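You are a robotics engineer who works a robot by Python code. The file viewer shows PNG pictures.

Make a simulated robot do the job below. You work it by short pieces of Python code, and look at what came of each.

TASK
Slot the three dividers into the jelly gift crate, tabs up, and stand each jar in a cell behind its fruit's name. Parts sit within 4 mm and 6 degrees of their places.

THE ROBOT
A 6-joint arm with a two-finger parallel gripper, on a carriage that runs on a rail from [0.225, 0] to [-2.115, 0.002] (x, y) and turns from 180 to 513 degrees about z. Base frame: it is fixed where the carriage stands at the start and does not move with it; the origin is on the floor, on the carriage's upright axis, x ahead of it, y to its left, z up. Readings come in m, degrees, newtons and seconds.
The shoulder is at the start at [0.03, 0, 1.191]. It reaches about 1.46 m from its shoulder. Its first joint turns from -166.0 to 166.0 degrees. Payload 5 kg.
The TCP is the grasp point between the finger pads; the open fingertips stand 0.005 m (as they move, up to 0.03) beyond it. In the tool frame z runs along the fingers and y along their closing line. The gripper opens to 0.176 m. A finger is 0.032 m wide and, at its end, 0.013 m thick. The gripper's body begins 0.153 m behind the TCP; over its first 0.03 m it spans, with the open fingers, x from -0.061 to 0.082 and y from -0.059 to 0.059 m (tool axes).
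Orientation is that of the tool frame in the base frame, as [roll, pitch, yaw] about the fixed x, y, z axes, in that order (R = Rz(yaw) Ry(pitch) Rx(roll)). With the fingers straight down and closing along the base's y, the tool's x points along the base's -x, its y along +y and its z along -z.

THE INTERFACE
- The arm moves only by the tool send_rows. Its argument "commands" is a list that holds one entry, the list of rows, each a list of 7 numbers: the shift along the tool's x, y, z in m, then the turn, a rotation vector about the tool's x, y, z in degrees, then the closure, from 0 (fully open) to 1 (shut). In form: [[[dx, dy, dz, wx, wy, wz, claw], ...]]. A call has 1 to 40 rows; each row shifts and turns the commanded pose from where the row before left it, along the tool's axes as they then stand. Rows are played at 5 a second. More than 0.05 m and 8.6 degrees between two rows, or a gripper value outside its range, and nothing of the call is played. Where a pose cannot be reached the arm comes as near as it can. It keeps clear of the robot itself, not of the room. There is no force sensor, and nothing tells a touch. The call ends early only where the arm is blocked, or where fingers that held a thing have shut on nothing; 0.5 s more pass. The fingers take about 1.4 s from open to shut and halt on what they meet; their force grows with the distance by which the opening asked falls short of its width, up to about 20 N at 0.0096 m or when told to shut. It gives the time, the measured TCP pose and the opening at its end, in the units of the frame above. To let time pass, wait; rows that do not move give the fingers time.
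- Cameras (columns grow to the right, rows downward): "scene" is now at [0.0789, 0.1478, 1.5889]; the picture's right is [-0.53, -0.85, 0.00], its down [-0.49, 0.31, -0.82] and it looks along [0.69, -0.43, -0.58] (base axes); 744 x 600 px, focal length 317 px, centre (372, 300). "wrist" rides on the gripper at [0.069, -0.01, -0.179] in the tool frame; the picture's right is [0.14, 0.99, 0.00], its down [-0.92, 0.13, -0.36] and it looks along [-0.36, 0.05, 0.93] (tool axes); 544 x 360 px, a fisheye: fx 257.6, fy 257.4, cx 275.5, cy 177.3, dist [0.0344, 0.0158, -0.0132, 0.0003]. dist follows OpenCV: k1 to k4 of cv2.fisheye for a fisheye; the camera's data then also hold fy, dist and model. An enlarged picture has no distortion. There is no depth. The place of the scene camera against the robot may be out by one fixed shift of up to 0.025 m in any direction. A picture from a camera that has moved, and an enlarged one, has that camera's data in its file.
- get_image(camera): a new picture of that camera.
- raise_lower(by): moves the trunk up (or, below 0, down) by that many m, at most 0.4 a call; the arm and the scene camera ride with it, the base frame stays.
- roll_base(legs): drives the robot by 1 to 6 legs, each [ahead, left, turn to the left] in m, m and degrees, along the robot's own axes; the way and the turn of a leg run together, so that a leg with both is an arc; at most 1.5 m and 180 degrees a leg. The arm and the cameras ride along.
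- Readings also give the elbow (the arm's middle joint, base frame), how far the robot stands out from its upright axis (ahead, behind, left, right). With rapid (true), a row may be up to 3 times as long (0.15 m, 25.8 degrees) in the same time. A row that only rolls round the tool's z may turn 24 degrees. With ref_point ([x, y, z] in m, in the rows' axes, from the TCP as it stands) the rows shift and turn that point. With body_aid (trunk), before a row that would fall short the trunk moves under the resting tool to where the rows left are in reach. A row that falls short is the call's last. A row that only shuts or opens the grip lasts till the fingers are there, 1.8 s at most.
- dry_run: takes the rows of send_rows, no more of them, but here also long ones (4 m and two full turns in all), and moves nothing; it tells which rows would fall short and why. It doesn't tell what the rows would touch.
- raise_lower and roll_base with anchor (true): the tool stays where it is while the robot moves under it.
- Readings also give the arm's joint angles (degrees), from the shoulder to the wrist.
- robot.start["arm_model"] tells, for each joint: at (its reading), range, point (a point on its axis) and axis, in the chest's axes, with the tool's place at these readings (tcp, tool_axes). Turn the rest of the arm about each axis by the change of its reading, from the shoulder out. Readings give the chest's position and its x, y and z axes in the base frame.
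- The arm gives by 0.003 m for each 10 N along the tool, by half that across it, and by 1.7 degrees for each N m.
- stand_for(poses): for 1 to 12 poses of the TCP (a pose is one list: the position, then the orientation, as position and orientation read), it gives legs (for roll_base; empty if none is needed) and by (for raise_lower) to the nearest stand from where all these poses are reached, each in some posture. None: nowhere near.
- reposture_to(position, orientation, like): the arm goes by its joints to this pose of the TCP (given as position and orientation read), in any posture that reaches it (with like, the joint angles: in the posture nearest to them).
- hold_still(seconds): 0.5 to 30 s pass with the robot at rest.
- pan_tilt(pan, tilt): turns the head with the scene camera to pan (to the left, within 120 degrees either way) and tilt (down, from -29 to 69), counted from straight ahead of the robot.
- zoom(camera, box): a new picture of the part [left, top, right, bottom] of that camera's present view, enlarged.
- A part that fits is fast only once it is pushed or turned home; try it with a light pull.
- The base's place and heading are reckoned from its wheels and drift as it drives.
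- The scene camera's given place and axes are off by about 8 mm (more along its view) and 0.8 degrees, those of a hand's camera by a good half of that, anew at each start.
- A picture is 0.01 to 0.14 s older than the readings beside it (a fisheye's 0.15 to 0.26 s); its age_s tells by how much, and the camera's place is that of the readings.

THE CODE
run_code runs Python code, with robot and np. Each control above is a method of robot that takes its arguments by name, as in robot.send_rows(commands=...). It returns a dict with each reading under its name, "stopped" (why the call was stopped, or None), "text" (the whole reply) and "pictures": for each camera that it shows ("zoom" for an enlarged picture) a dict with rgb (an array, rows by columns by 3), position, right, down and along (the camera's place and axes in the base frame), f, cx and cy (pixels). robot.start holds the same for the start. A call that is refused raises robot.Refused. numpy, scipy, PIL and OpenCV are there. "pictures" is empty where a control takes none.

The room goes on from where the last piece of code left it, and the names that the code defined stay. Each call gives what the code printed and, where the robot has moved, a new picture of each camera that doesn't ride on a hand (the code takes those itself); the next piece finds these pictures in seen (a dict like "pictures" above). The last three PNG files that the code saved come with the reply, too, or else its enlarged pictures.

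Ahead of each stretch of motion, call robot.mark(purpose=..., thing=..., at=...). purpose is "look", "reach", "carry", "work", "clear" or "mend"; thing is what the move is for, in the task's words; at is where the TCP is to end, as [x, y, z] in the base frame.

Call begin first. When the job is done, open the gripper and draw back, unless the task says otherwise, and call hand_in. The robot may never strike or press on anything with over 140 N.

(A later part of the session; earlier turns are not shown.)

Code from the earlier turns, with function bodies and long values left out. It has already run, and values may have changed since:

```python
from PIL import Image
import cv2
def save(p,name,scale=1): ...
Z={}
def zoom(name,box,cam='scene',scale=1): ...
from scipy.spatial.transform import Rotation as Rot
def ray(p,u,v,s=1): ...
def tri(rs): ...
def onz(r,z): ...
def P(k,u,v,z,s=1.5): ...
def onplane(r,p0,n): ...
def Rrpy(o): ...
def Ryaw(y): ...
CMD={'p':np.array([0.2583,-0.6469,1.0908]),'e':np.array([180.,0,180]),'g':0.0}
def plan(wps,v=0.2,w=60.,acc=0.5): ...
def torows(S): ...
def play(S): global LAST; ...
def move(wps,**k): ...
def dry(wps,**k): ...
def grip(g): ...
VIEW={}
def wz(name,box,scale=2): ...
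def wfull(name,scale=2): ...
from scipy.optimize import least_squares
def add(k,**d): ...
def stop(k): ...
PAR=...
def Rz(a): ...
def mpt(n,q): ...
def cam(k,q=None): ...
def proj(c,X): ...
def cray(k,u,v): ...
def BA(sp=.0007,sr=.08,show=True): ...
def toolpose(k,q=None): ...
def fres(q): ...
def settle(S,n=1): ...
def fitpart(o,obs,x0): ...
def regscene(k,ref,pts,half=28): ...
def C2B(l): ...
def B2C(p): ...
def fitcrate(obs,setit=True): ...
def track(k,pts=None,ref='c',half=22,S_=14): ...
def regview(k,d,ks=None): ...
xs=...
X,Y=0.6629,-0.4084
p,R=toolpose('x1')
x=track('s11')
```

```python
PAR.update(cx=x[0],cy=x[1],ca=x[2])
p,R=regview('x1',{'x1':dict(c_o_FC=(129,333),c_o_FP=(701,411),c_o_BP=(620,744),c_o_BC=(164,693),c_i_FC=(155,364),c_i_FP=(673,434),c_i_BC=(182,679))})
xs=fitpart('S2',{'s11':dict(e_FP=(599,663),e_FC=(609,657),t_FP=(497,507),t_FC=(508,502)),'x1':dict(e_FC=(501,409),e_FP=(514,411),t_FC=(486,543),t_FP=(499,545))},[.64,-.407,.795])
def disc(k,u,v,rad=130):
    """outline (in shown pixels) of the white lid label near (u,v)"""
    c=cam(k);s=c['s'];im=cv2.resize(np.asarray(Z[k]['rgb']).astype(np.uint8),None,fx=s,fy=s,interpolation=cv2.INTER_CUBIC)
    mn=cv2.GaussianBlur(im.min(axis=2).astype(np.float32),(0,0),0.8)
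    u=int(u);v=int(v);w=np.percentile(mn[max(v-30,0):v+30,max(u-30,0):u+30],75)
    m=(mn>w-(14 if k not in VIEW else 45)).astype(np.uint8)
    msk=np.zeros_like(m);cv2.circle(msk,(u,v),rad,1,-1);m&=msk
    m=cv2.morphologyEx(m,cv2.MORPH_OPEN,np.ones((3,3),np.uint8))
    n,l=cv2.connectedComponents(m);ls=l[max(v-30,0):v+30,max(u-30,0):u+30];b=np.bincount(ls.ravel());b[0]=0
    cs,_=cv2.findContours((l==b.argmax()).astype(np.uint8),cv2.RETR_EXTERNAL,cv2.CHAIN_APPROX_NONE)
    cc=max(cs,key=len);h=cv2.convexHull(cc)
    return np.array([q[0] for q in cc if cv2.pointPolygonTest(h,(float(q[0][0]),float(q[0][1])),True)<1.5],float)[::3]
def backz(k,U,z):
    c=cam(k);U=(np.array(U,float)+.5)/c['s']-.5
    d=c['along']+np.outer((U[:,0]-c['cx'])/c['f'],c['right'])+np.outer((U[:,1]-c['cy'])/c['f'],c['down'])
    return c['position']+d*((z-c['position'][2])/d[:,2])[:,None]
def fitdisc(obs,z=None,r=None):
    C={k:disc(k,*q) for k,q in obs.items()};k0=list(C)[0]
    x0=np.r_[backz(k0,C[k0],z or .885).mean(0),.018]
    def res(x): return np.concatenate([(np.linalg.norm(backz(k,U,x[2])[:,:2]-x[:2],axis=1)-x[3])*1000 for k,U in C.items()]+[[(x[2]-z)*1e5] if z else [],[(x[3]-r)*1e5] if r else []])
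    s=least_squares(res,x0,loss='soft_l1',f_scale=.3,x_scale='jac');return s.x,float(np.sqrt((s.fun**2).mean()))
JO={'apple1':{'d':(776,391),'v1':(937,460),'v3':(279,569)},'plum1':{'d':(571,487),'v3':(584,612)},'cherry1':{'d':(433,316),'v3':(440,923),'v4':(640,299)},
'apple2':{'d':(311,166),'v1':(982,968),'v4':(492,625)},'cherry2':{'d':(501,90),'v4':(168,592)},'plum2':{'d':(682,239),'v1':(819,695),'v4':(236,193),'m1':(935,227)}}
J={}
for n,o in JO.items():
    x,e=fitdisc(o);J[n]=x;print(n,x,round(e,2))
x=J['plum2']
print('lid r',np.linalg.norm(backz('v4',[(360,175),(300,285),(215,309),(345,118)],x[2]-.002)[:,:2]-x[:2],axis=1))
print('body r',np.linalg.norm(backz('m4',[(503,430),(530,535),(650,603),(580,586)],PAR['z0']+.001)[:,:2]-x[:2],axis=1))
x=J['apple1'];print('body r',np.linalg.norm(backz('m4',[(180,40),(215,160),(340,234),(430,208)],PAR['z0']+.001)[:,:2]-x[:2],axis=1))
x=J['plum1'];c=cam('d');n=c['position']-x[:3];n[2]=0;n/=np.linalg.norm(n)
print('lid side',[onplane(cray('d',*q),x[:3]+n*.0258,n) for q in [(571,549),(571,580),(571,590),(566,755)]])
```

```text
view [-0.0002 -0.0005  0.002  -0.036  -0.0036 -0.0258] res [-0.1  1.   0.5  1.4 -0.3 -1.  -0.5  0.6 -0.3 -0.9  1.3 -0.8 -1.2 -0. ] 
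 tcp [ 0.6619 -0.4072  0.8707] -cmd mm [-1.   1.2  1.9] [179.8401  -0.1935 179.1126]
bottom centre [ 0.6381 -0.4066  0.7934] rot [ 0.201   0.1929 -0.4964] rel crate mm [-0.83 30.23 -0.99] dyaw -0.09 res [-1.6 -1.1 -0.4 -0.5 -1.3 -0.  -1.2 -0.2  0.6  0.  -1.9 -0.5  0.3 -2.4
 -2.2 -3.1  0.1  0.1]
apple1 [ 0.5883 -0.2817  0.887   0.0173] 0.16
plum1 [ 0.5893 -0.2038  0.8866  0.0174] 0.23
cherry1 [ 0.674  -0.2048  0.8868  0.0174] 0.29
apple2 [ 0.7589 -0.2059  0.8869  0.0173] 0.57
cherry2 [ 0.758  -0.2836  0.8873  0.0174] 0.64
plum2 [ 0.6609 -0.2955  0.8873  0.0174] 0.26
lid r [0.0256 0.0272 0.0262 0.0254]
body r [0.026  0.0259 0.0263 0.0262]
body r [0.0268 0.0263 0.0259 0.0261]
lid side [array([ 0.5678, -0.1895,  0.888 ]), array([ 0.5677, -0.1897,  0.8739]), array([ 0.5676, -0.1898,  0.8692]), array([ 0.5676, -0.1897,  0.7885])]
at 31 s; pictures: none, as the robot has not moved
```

```python
YJ=134.4;OFF=0.006*Ryaw(YJ)[:,0];BIAS=np.array([0,0.0008,0]);ZP=0.899
def pickpos(n): 
    p=np.r_[J[n][:2],0]+OFF-BIAS;p[2]=ZP;return p
def L3(p,z): return [float(p[0]),float(p[1]),float(z)]
P1=pickpos('cherry2')
robot.mark(purpose='clear',thing='second short divider',at=L3(CMD['p'],0.94))
grip(0.86)
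robot.mark(purpose='reach',thing='cherry jar',at=L3(P1,ZP))
play(settle(plan([dict(p=L3(CMD['p'],0.955),r=0.035,v=0.12),dict(p=L3(P1,0.95),yaw=YJ,g=0.59,r=0.022,v=0.18),dict(p=P1,v=0.08)])))
wz('y1',[150,0,430,280])
zoom('s12',[332,290,424,380],scale=1.5)
zoom('s13',[390,305,474,377],scale=1.5);x=track('s13')
def jarintool(k,z):
    p,R=toolpose(k,PAR);u=proj(cam(k),np.r_[(p-OFF)[:2],z])[0]
    x,e=fitdisc({k:tuple(u)},z=z);print('jar',x,'e',round(e,2),'in tool mm',np.round(R.T@(x[:3]-p)*1000,1));return x
jarintool('y1',.887)
```

```text
rows 1 cmd [ 0.6629 -0.4084  0.8688] [180.    0.  179.3] 0.86 | meas [0.6623, -0.4078, 0.8688] [179.8, 0.0, 179.3] w 0.0251 d(mm) [-0.6  0.6  0. ] stopped None t 32.2 j [33.0, 46.8, 0.0, 106.9, 0.5, 26.4, -32.6]
rows 14 cmd [ 0.7538 -0.2801  0.899 ] [180.    0.  134.4] 0.59 | meas [0.7538, -0.2796, 0.898] [-179.5, 0.1, 134.3] w 0.0723 d(mm) [-0.   0.5 -1. ] stopped None t 35.6 j [20.9, 45.6, 0.0, 103.5, -0.8, 30.9, 25.4]
crate by scene [ 0.6385 -0.4377 -0.4625] 2 max res 0.01
jar [ 0.7608 -0.2847  0.887   0.0376] e 0.99 in tool mm [-8.7  1.3 11.5]
at 37 s; pictures: scene, y1.png, s12.png, s13.png
```

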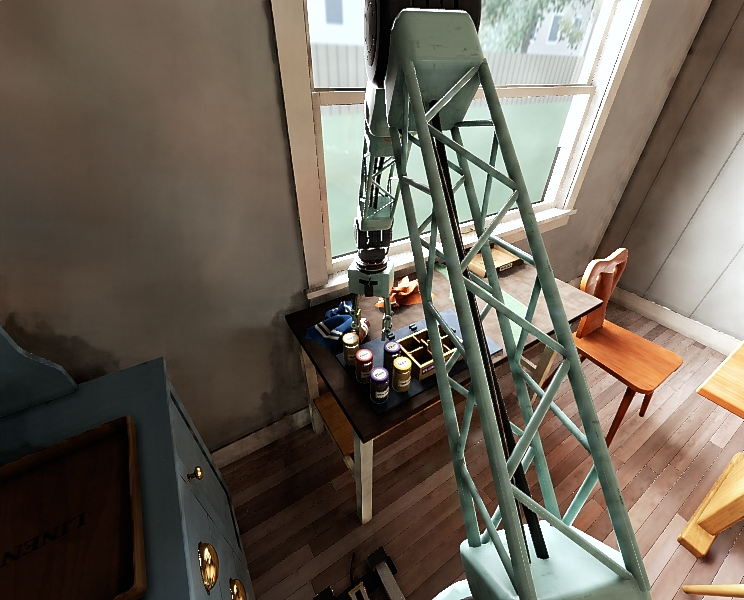

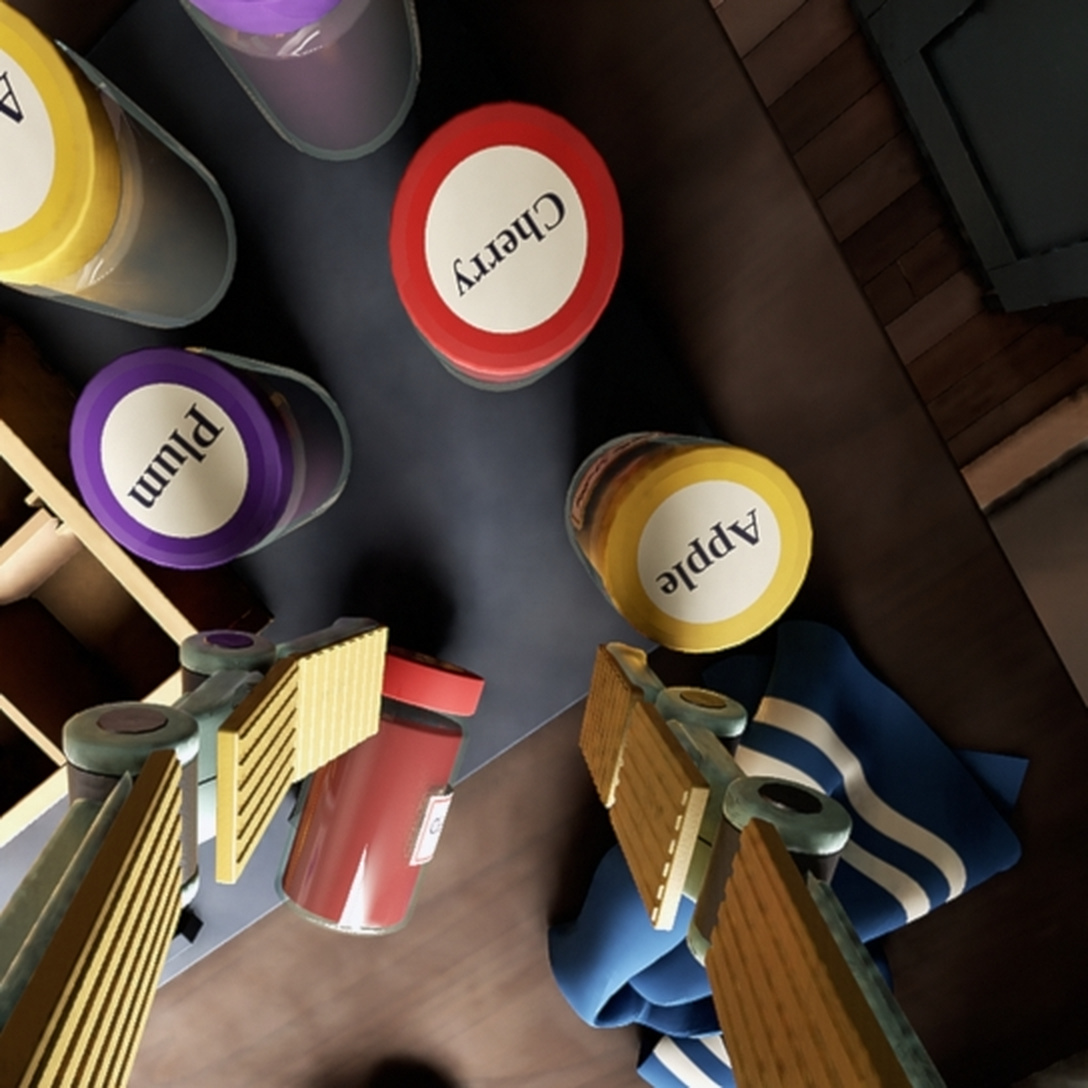

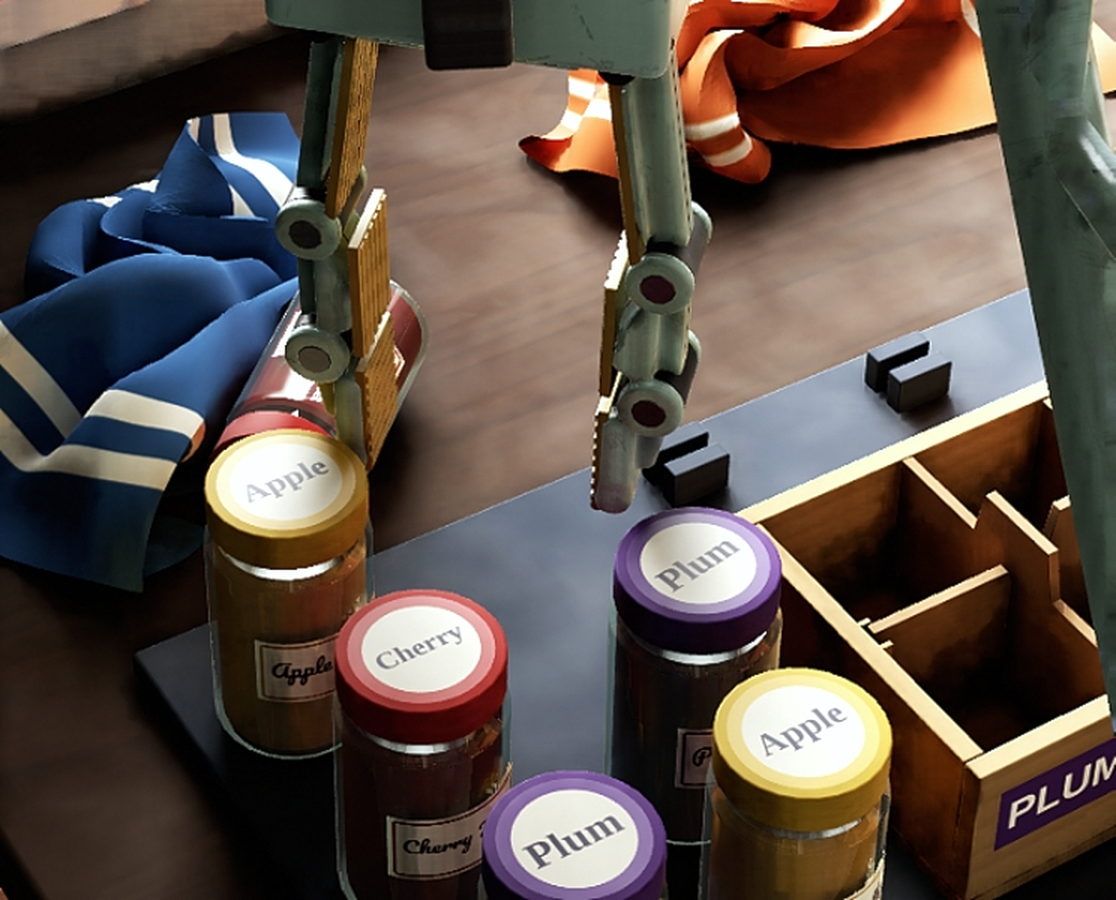

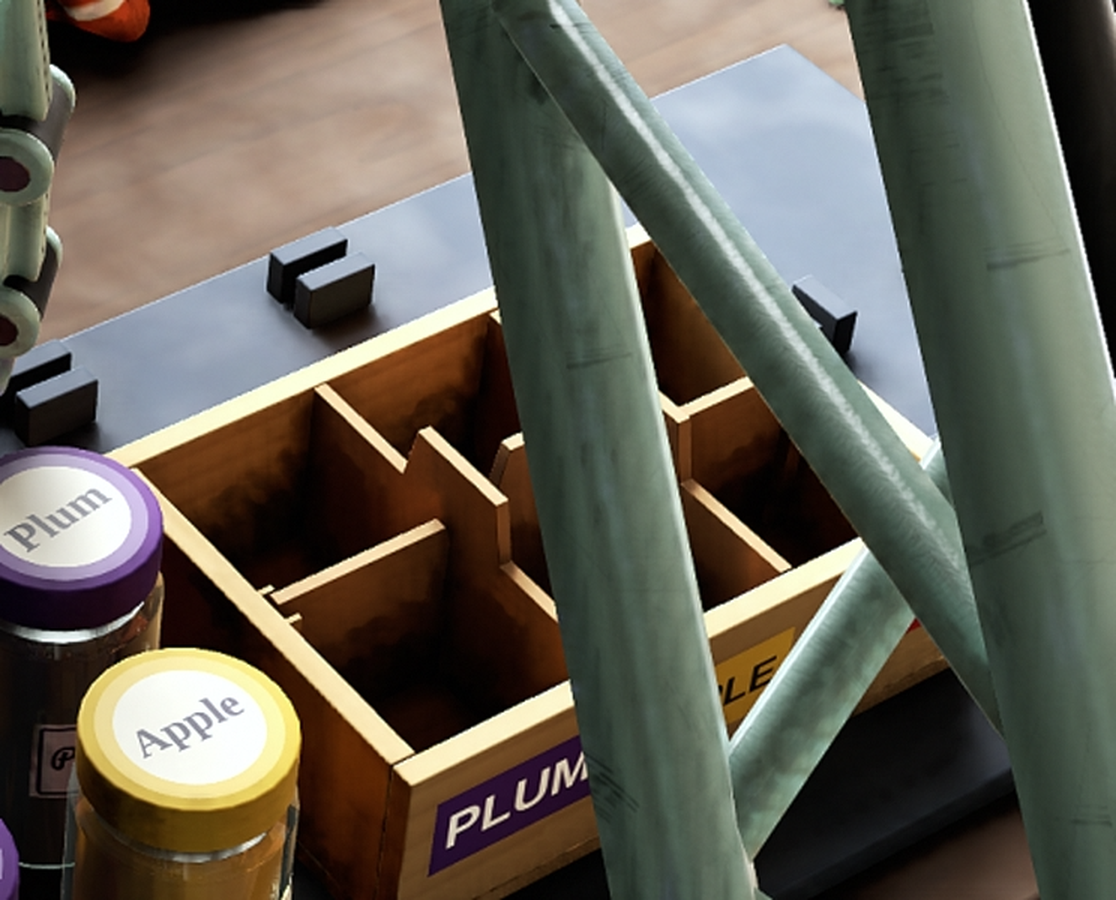

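```python
keep=dict(CMD)
CMD.update(p=np.array([0.6629,-0.4084,0.8688]),e=np.array([180,0,179.3]),g=.86)
S=plan([dict(p=L3(CMD['p'],0.955),r=0.035,v=0.12),dict(p=L3(P1,0.95),yaw=YJ,g=0.59,r=0.022,v=0.18),dict(p=P1,v=0.08)])
print(np.c_[S[:,:3],S[:,5],0.176*(1-S[:,6])].round(4))
CMD.update(keep)
wfull('z0')
wz('z1',[220,130,420,310])
zoom('s14',[325,290,399,350],scale=1.5)
```

```text
[[  0.6629  -0.4084   0.8786 179.3      0.0246]
 [  0.6629  -0.4084   0.9008 179.3      0.0246]
 [  0.663   -0.4083   0.9235 179.274    0.0247]
 [  0.6683  -0.4007   0.9466 176.612    0.0275]
 [  0.6833  -0.3796   0.9539 169.2301   0.0353]
 [  0.6986  -0.3581   0.953  161.6904   0.0433]
 [  0.7138  -0.3365   0.9522 154.1507   0.0513]
 [  0.7291  -0.315    0.9514 146.611    0.0592]
 [  0.744   -0.2939   0.9502 139.2497   0.067 ]
 [  0.7534  -0.2807   0.9356 134.625    0.0719]
 [  0.7538  -0.2801   0.9198 134.4      0.0722]
 [  0.7538  -0.2801   0.9053 134.4      0.0722]
 [  0.7538  -0.2801   0.899  134.4      0.0722]]
cam in tool [ 0.0704 -0.0083 -0.1782] [-0.3598  0.0481  0.9318] [0.1374 0.9905 0.002 ]
at 37 s; pictures: z0.png, z1.png, s14.png
```

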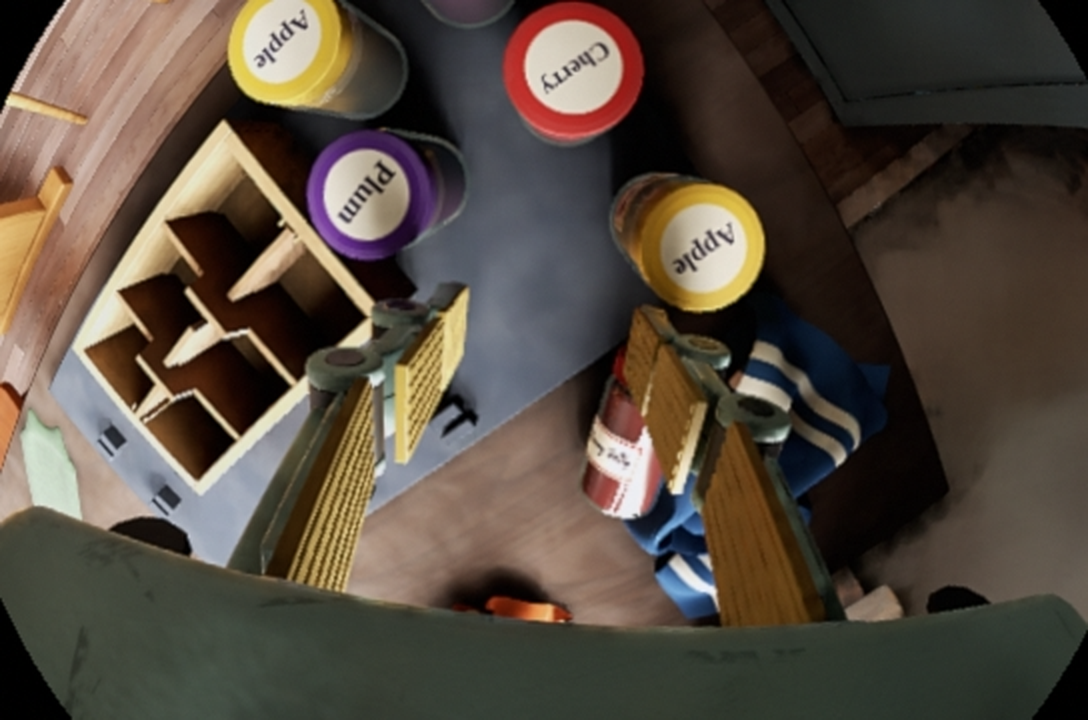

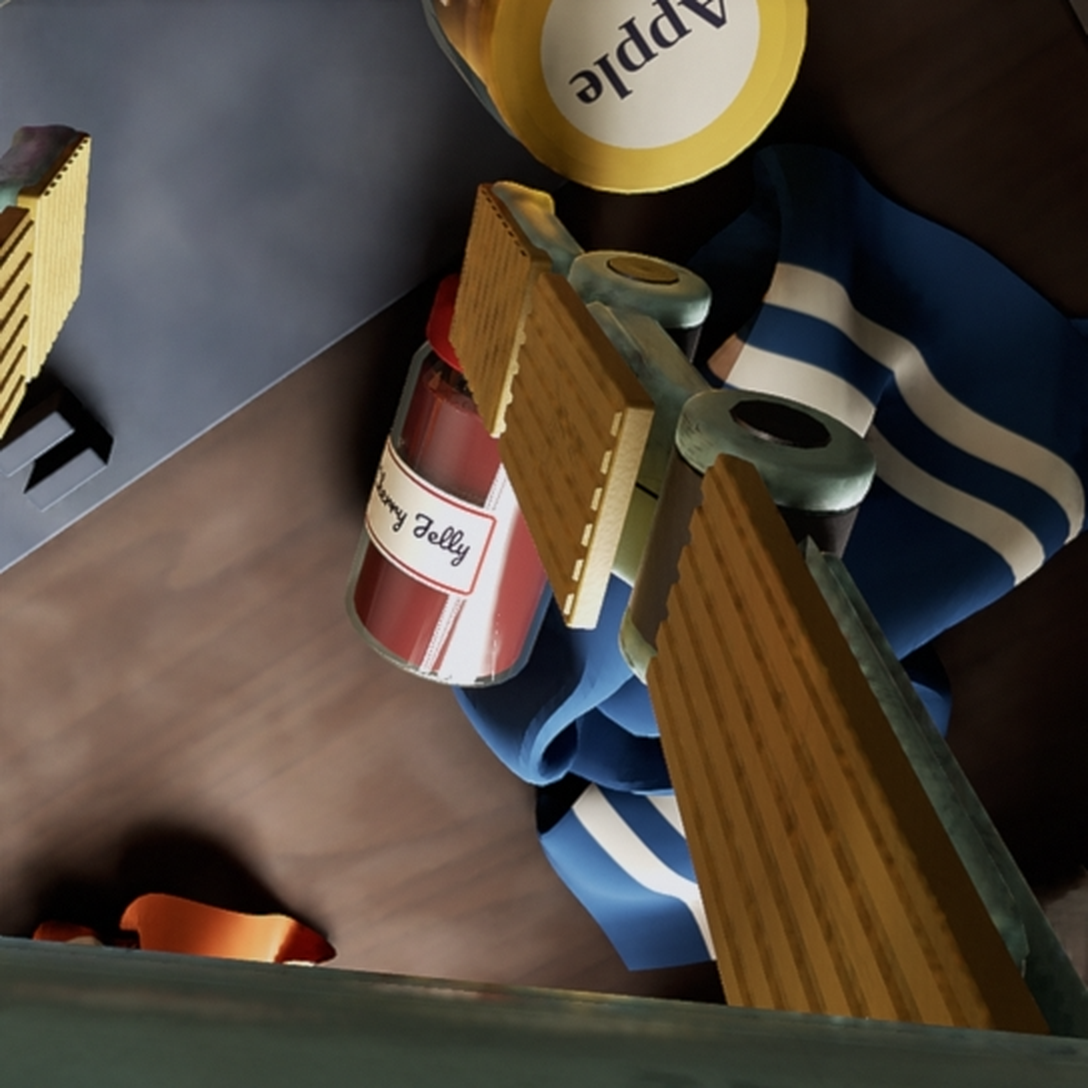

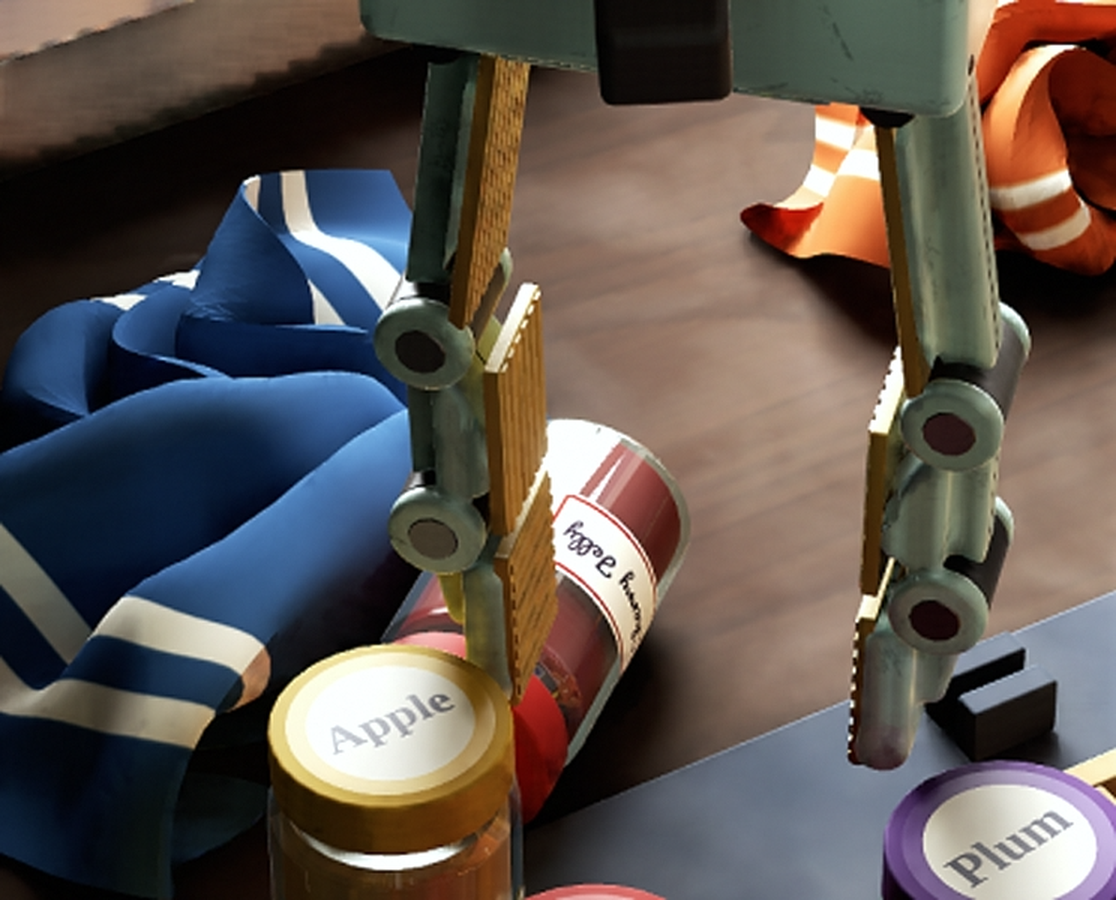

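```python
zoom('s15',[332,320,424,420],scale=1.5)
J0={k:v.copy() for k,v in J.items()}
for n in ['apple1','plum1','cherry1','apple2','plum2']:
    x,e=fitdisc({'s15':JO[n]['d']},z=.887);print(n,x,round(e,2),'shift mm',np.round((x-J0[n])[:2]*1000,1));J[n]=x
for n,q in [('cherry1',(507,238)),('apple2',(709,551)),('plum2',(175,460))]:
    print(n,'wrist',fitdisc({'y1':q},z=.887))
zoom('s16',[325,290,399,350],scale=1.5)
print('change since last picture',np.abs(Z['s16']['rgb'].astype(float)-Z['s14']['rgb']).mean())
a=np.asarray(robot.start['pictures']['scene']['rgb'])[280:400,300:440];b=np.asarray(robot.get_image(camera='scene')['pictures']['scene']['rgb'])[280:400,300:440]
Image.fromarray(np.hstack([a,b]).astype(np.uint8)).resize((1400,600),Image.LANCZOS).save('cmp.png')
```

```text
apple1 [ 0.5886 -0.2828  0.887   0.0169] 0.27 shift mm [ 0.2 -1.1]
plum1 [ 0.5897 -0.2043  0.887   0.0174] 0.1 shift mm [ 0.4 -0.5]
cherry1 [ 0.6749 -0.2058  0.887   0.0171] 0.97 shift mm [ 0.8 -1. ]
apple2 [ 0.7616 -0.205   0.887   0.0162] 2.91 shift mm [2.7 0.9]
plum2 [ 0.6614 -0.2971  0.887   0.0171] 1.3 shift mm [ 0.5 -1.6]
cherry1 wrist (array([ 0.6735, -0.2061,  0.887 ,  0.0177]), 0.06129012531376927)
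apple2 wrist (array([ 0.7598, -0.2065,  0.887 ,  0.0175]), 0.7069531663246866)
plum2 wrist (array([ 0.6603, -0.2977,  0.887 ,  0.0177]), 0.09349466941160312)
change since last picture 0.7976291816009558
at 37 s; pictures: s15.png, s16.png, cmp.png
```

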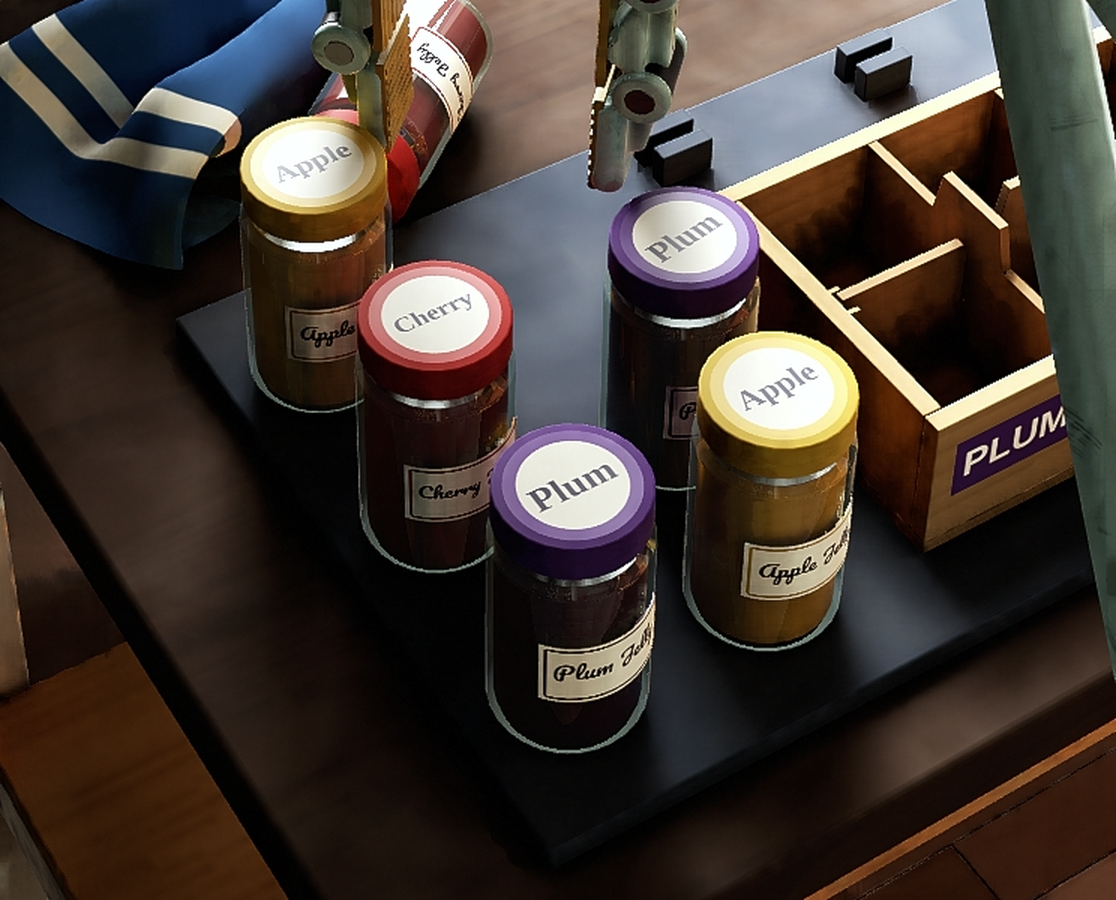

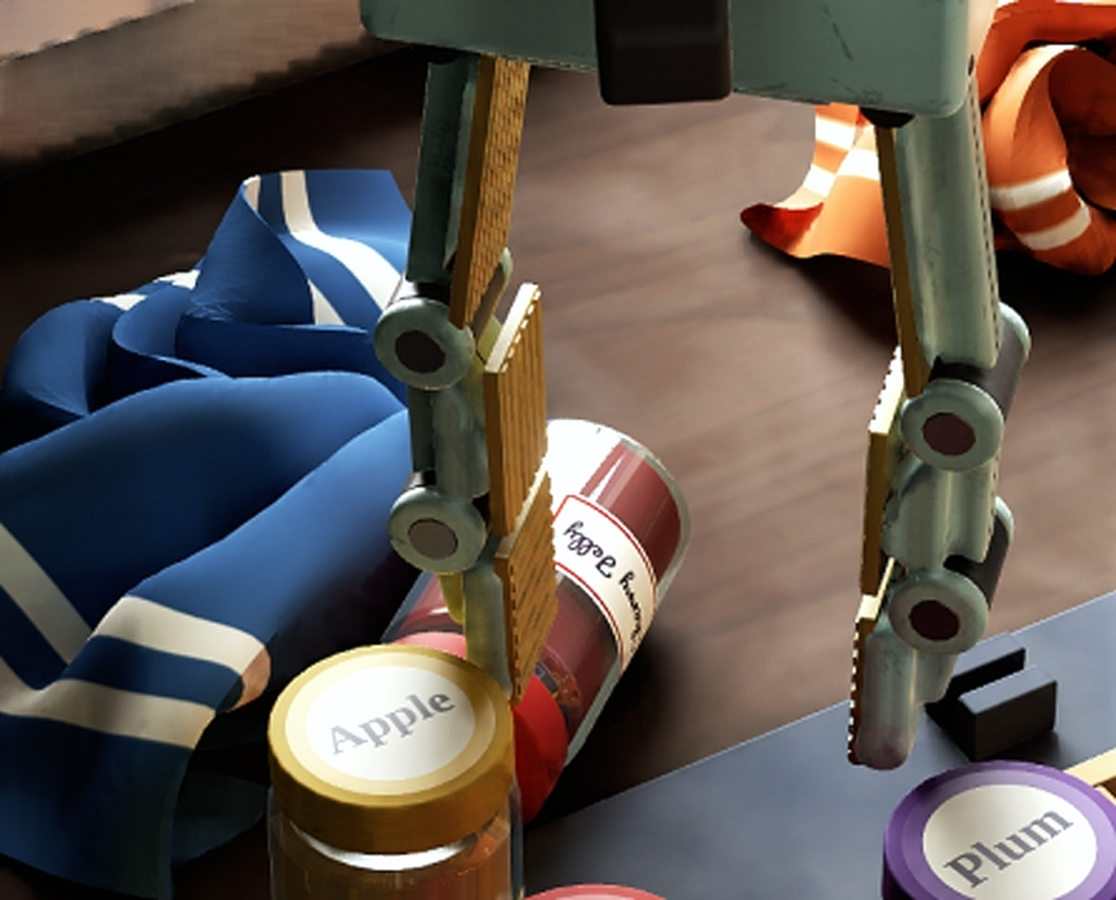

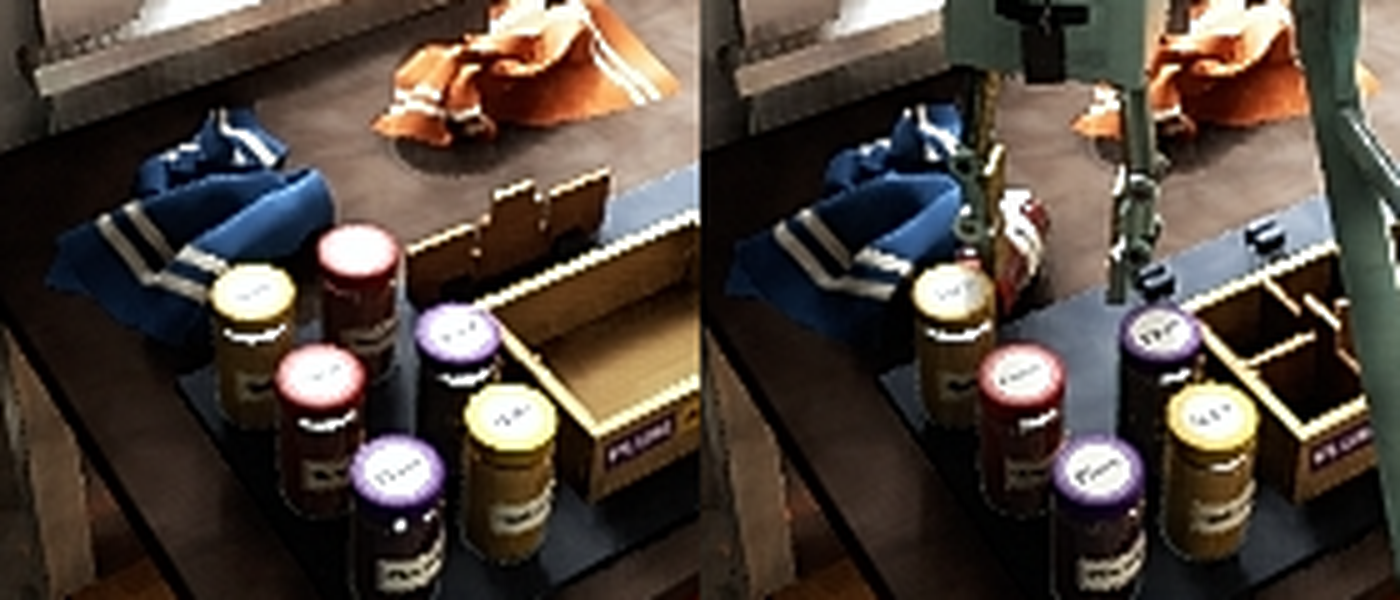

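```python
for n,q in dict(cherry1=(0.6742,-0.2058),apple2=(0.7596,-0.2068),plum2=(0.661,-0.297),apple1=(0.5886,-0.2827),plum1=(0.5897,-0.2044)).items(): J[n][:2]=q
GO=0.56
P1=pickpos('cherry1')
robot.mark(purpose='reach',thing='cherry jar',at=L3(P1,ZP))
play(settle(plan([dict(p=L3(CMD['p'],0.95),r=0.02,v=0.12,g=GO),dict(p=L3(P1,0.948),r=0.015,v=0.15),dict(p=L3(P1,0.928),v=0.06)])))
wz('A1',[170,60,390,280])
zoom('s17',[325,290,425,380],scale=1.5)
def jarintool(k,z,xy=None):
    p,R=toolpose(k,PAR);u=proj(cam(k),np.r_[(p-OFF)[:2] if xy is None else xy,z])[0]
    x,e=fitdisc({k:tuple(u)},z=z);t=R.T@(x[:3]-p);print('jar',x,'e',round(e,2),'in tool mm',np.round(t*1000,1));return t,x,e
jarintool('A1',.887)
```

```text
rows 9 cmd [ 0.67   -0.2023  0.928 ] [180.    0.  134.4] 0.56 | meas [0.6691, -0.2014, 0.9281] [-179.9, 0.0, 134.4] w 0.0771 d(mm) [-0.9  0.9  0.1] stopped None t 38.8 j [17.4, 38.3, 0.0, 117.8, -0.3, 23.8, 28.4]
jar [ 0.6744 -0.2049  0.887   0.0174] e 0.07 in tool mm [-6.4  0.  41.5]
at 39 s; pictures: scene, A1.png, s17.png
```

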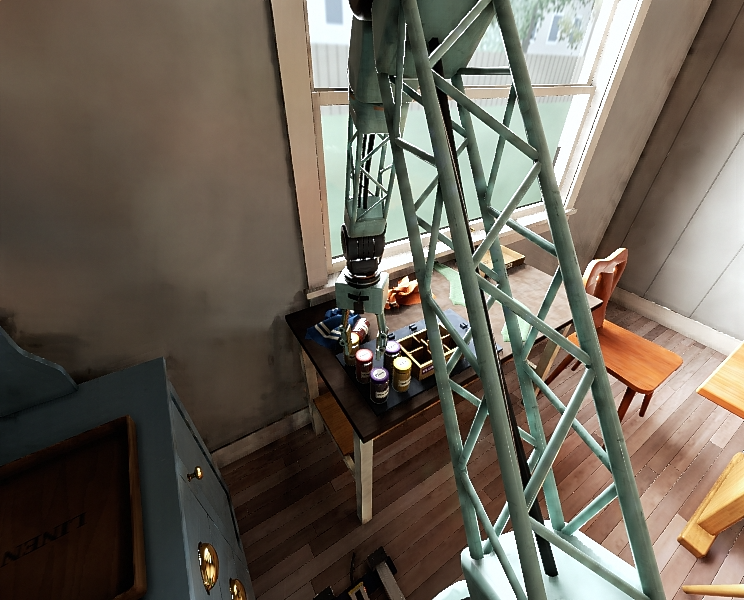

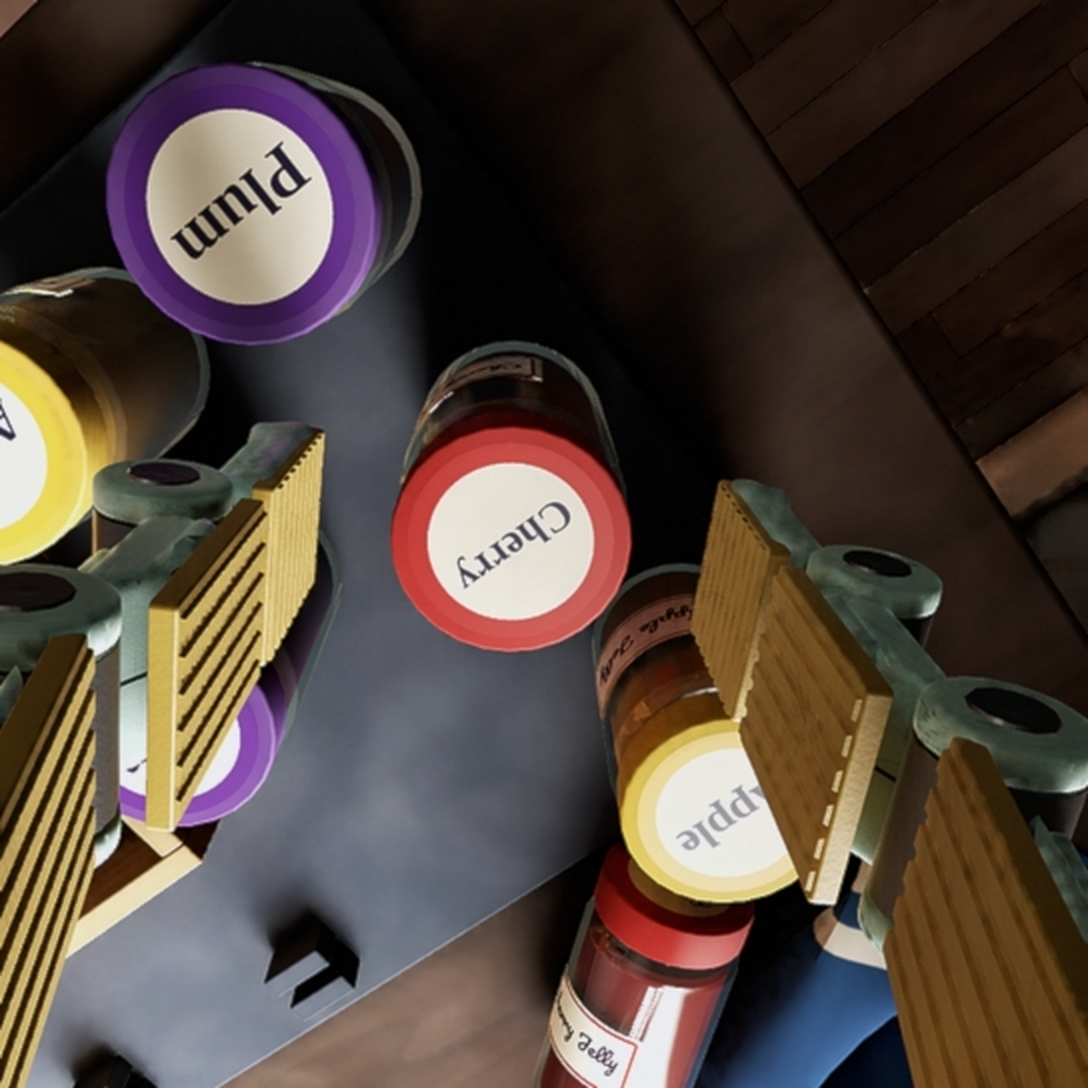

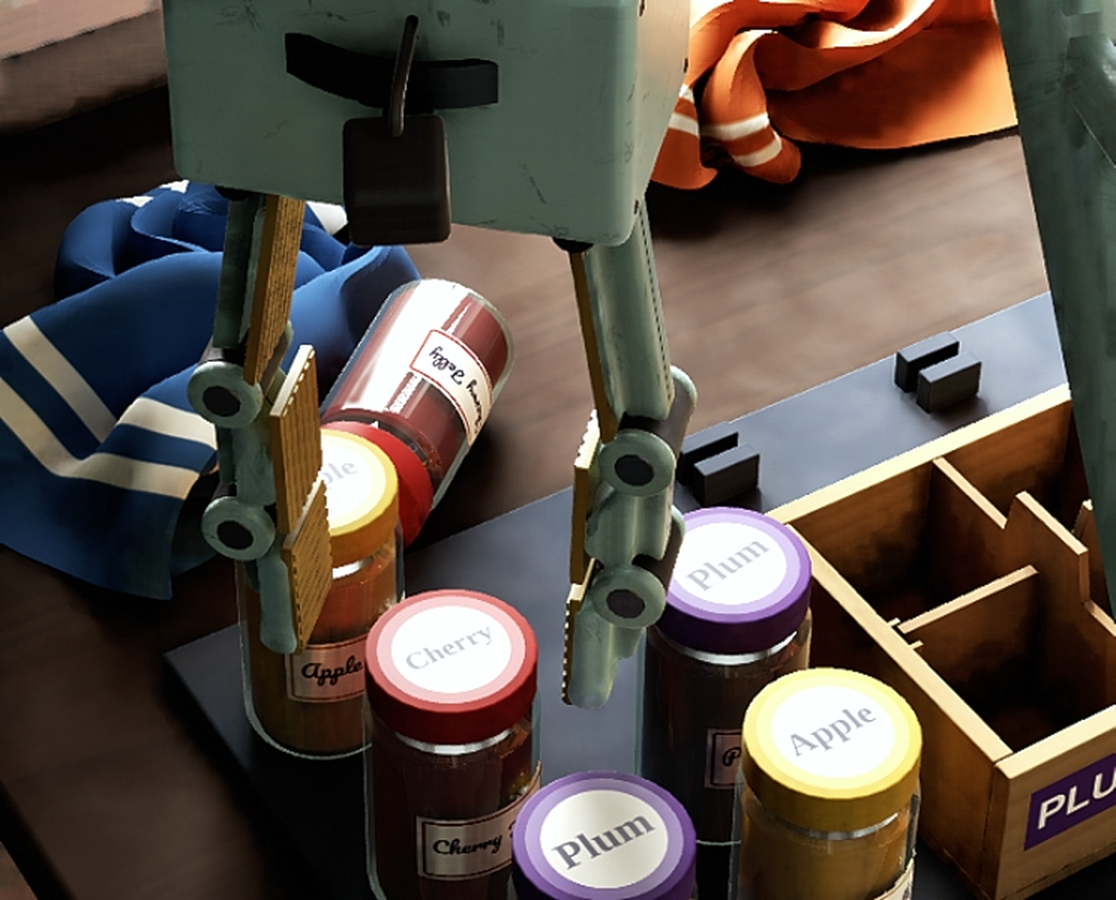

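```python
move([dict(p=P1,v=0.06)])
r=grip(1.0)
def cell(row,col): return C2B([{'F':-1,'B':1}[row]*0.0304,{'P':1,'A':0,'C':-1}[col]*0.0611-0.0002,0])
def carry(row,col,thing,top=1.04):
    T=cell(row,col)+OFF-BIAS
    robot.mark(purpose='carry',thing=thing,at=L3(T,0.905))
    play(settle(plan([dict(p=L3(CMD['p'],top),r=0.03,v=0.13),dict(p=L3(T,top-0.003),r=0.025,v=0.17),dict(p=L3(T,0.988),v=0.06)])))
if 0.046<r['grip_width']<0.055:
    carry('F','C','cherry jar')
    wz('B1',[170,40,410,280])
    zoom('s18',[386,300,482,384],scale=1.5);x=track('s18')
```

```text
rows 4 cmd [ 0.67   -0.2023  0.899 ] [180.    0.  134.4] 0.56 | meas [0.6688, -0.2032, 0.9002] [-180.0, -0.1, 134.4] w 0.0771 d(mm) [-1.2 -0.9  1.2] stopped None t 40.0 j [17.5, 40.7, 0.0, 118.0, -0.2, 21.3, 28.2]
rows 1 cmd [ 0.67   -0.2023  0.899 ] [180.    0.  134.4] 1.0 | meas [0.669, -0.2028, 0.9004] [-179.8, -0.1, 134.4] w 0.0536 d(mm) [-1.  -0.5  1.4] stopped None t 41.2 j [17.4, 40.7, 0.0, 117.9, -0.6, 21.4, 28.8]
rows 20 cmd [ 0.6037 -0.4945  0.988 ] [180.    0.  134.4] 1.0 | meas [0.6029, -0.494, 0.9875] [-179.8, -0.1, 134.4] w 0.0536 d(mm) [-0.8  0.5 -0.5] stopped None t 45.7 j [40.7, 38.5, 0.0, 104.8, -0.3, 36.7, 5.1]
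crate by scene [ 0.6385 -0.4379 -0.4985] 6 max res 0.37
at 46 s; pictures: scene, B1.png, s18.png
```

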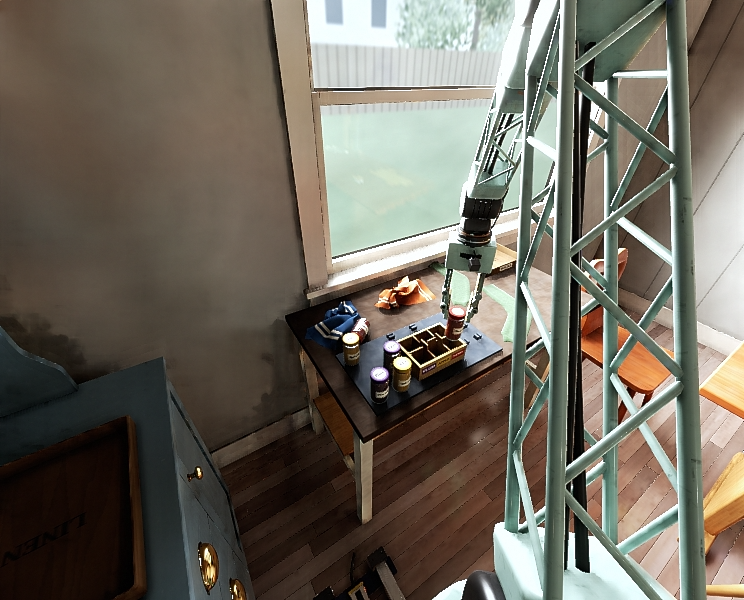

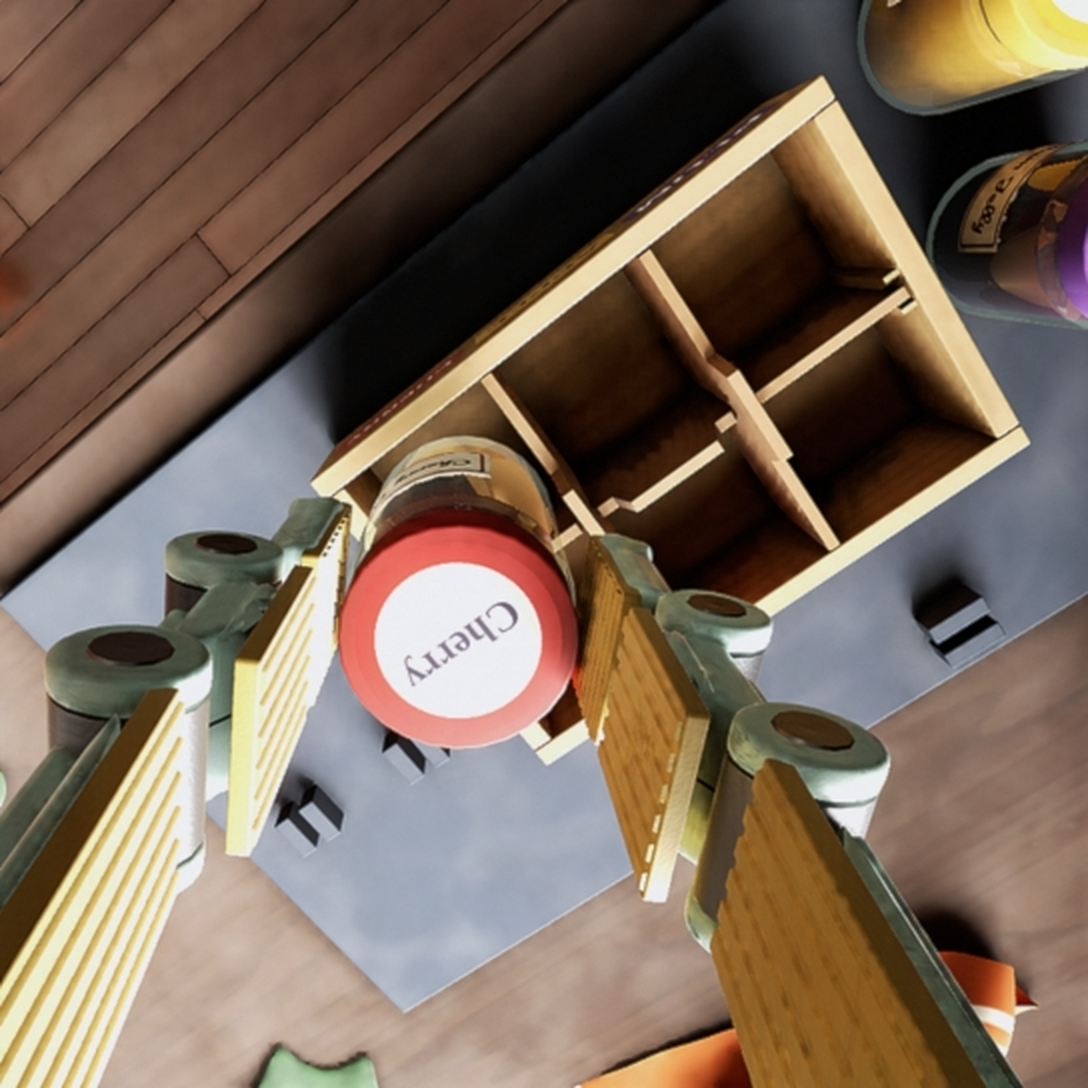

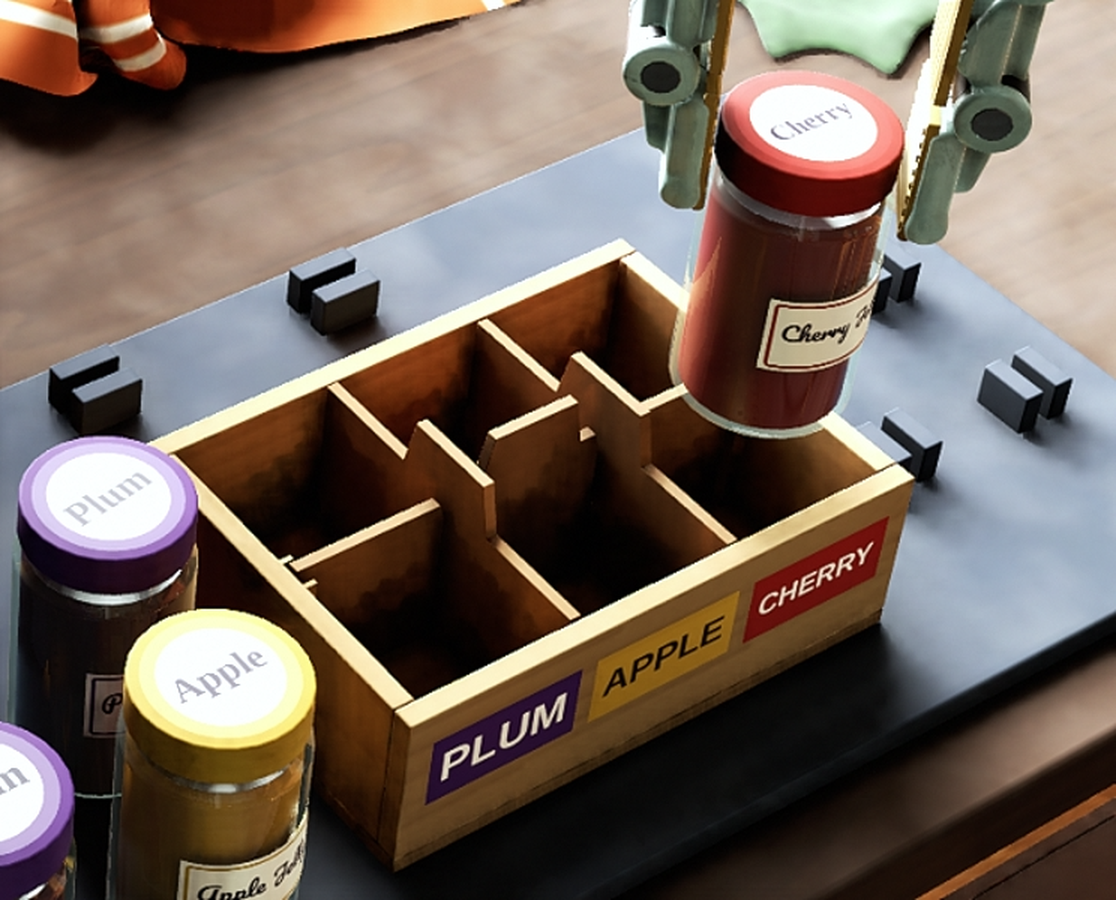

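```python
PAR.update(cx=x[0],cy=x[1],ca=x[2])
p,R=regview('B1',{'B1':dict(c_o_FC=(311,481),c_o_FP=(822,74),c_o_BP=(1030,443),c_o_BC=(547,765),c_i_FC=(345,486),c_i_FP=(814,117),c_i_BP=(998,437))})
top,e=fitdisc({'B1':(458,640),'s18':(813,122)});print(top,e,'in tool',R.T@(top[:3]-p),'vs cell mm',(top[:3]-cell('F','C'))*1000)
def foot(obs,z,r=0.0262):
    X=np.vstack([backz(k,U,z) for k,U in obs.items()])[:,:2]
    s=least_squares(lambda c:(np.linalg.norm(X-c,axis=1)-r)*1000,top[:2]);print('foot',s.x,np.round(s.fun,1));return np.r_[s.x,z]
f=foot({'B1':[(470,435),(430,443),(400,463),(510,447),(540,473)],'s18':[(775,439),(730,430),(690,406),(815,431),(669,365)]},top[2]-0.099);print((f-cell('F','C'))*1000)
zt=PAR['z0']+0.0628
print('S1 front end',B2C(onz(cray('B1',486,377),zt)),'S2 ends',B2C(onz(cray('B1',644,254),zt)),B2C(onz(cray('B1',835,547),zt)),'S1 back',B2C(onz(cray('s18',482,321),zt)),'S1 front',B2C(onz(cray('s18',733,542),zt)))
```

```text
view [ 0.0002 -0.0011  0.0003 -0.026   0.0076 -0.0148] res [ 0.   1.3  1.3  0.7  0.4 -1.1 -0.7 -1.6 -1.3  0.5 -0.3 -0.1 -0.   0.6] 
 tcp [ 0.6031 -0.4941  0.9884] -cmd mm [-0.6  0.4  0.4] [-179.8809   -0.0407  134.3933]
[ 0.6073 -0.4989  0.9761  0.0176] 0.28960577859310205 in tool [-0.0063 -0.0004  0.0123] vs cell mm [ -0.2796   0.0257 189.1147]
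foot [ 0.6077 -0.4983] [ 0.7  0.3  0.6  0.8  1.4 -0.6 -1.2 -1.2 -0.7 -0. ]
[ 0.1344  0.604  90.1147]
S1 front end [-0.0583 -0.0307  0.0628] S2 ends [-0.058   0.0295  0.0628] [0.0583 0.029  0.0628] S1 back [ 0.0573 -0.0299  0.0628] S1 front [-0.0593 -0.0298  0.0628]
at 46 s; pictures: none, as the robot has not moved
```

```python
def lower(d=(0,0),zf=0.9045):
    T=CMD['p']+[d[0],d[1],0]
    return play(settle(plan([dict(p=L3(T,0.978),r=0.003,v=0.04),dict(p=L3(T,0.954),r=0.002,v=0.04),dict(p=L3(T,0.914),r=0.002,v=0.06),dict(p=L3(T,zf),v=0.025)])))
lower((0.0006,-0.0002))
wz('C1',[170,40,410,280])
zoom('s19',[386,300,482,384],scale=1.5);x=track('s19')
jarintool('C1',.8935)
```

```text
rows 11 cmd [ 0.6043 -0.4947  0.9045] [180.    0.  134.4] 1.0 | meas [0.6041, -0.4948, 0.9048] [-179.8, -0.1, 134.4] w 0.0536 d(mm) [-0.2 -0.1  0.3] stopped None t 48.0 j [40.6, 44.2, 0.0, 106.1, -0.4, 29.6, 5.3]
crate by scene [ 0.6386 -0.4379 -0.4959] 6 max res 0.28
jar [ 0.6078 -0.4974  0.8935  0.0177] e 0.07 in tool mm [-6.2 -0.3 11.9]
at 48 s; pictures: scene, C1.png, s19.png
```

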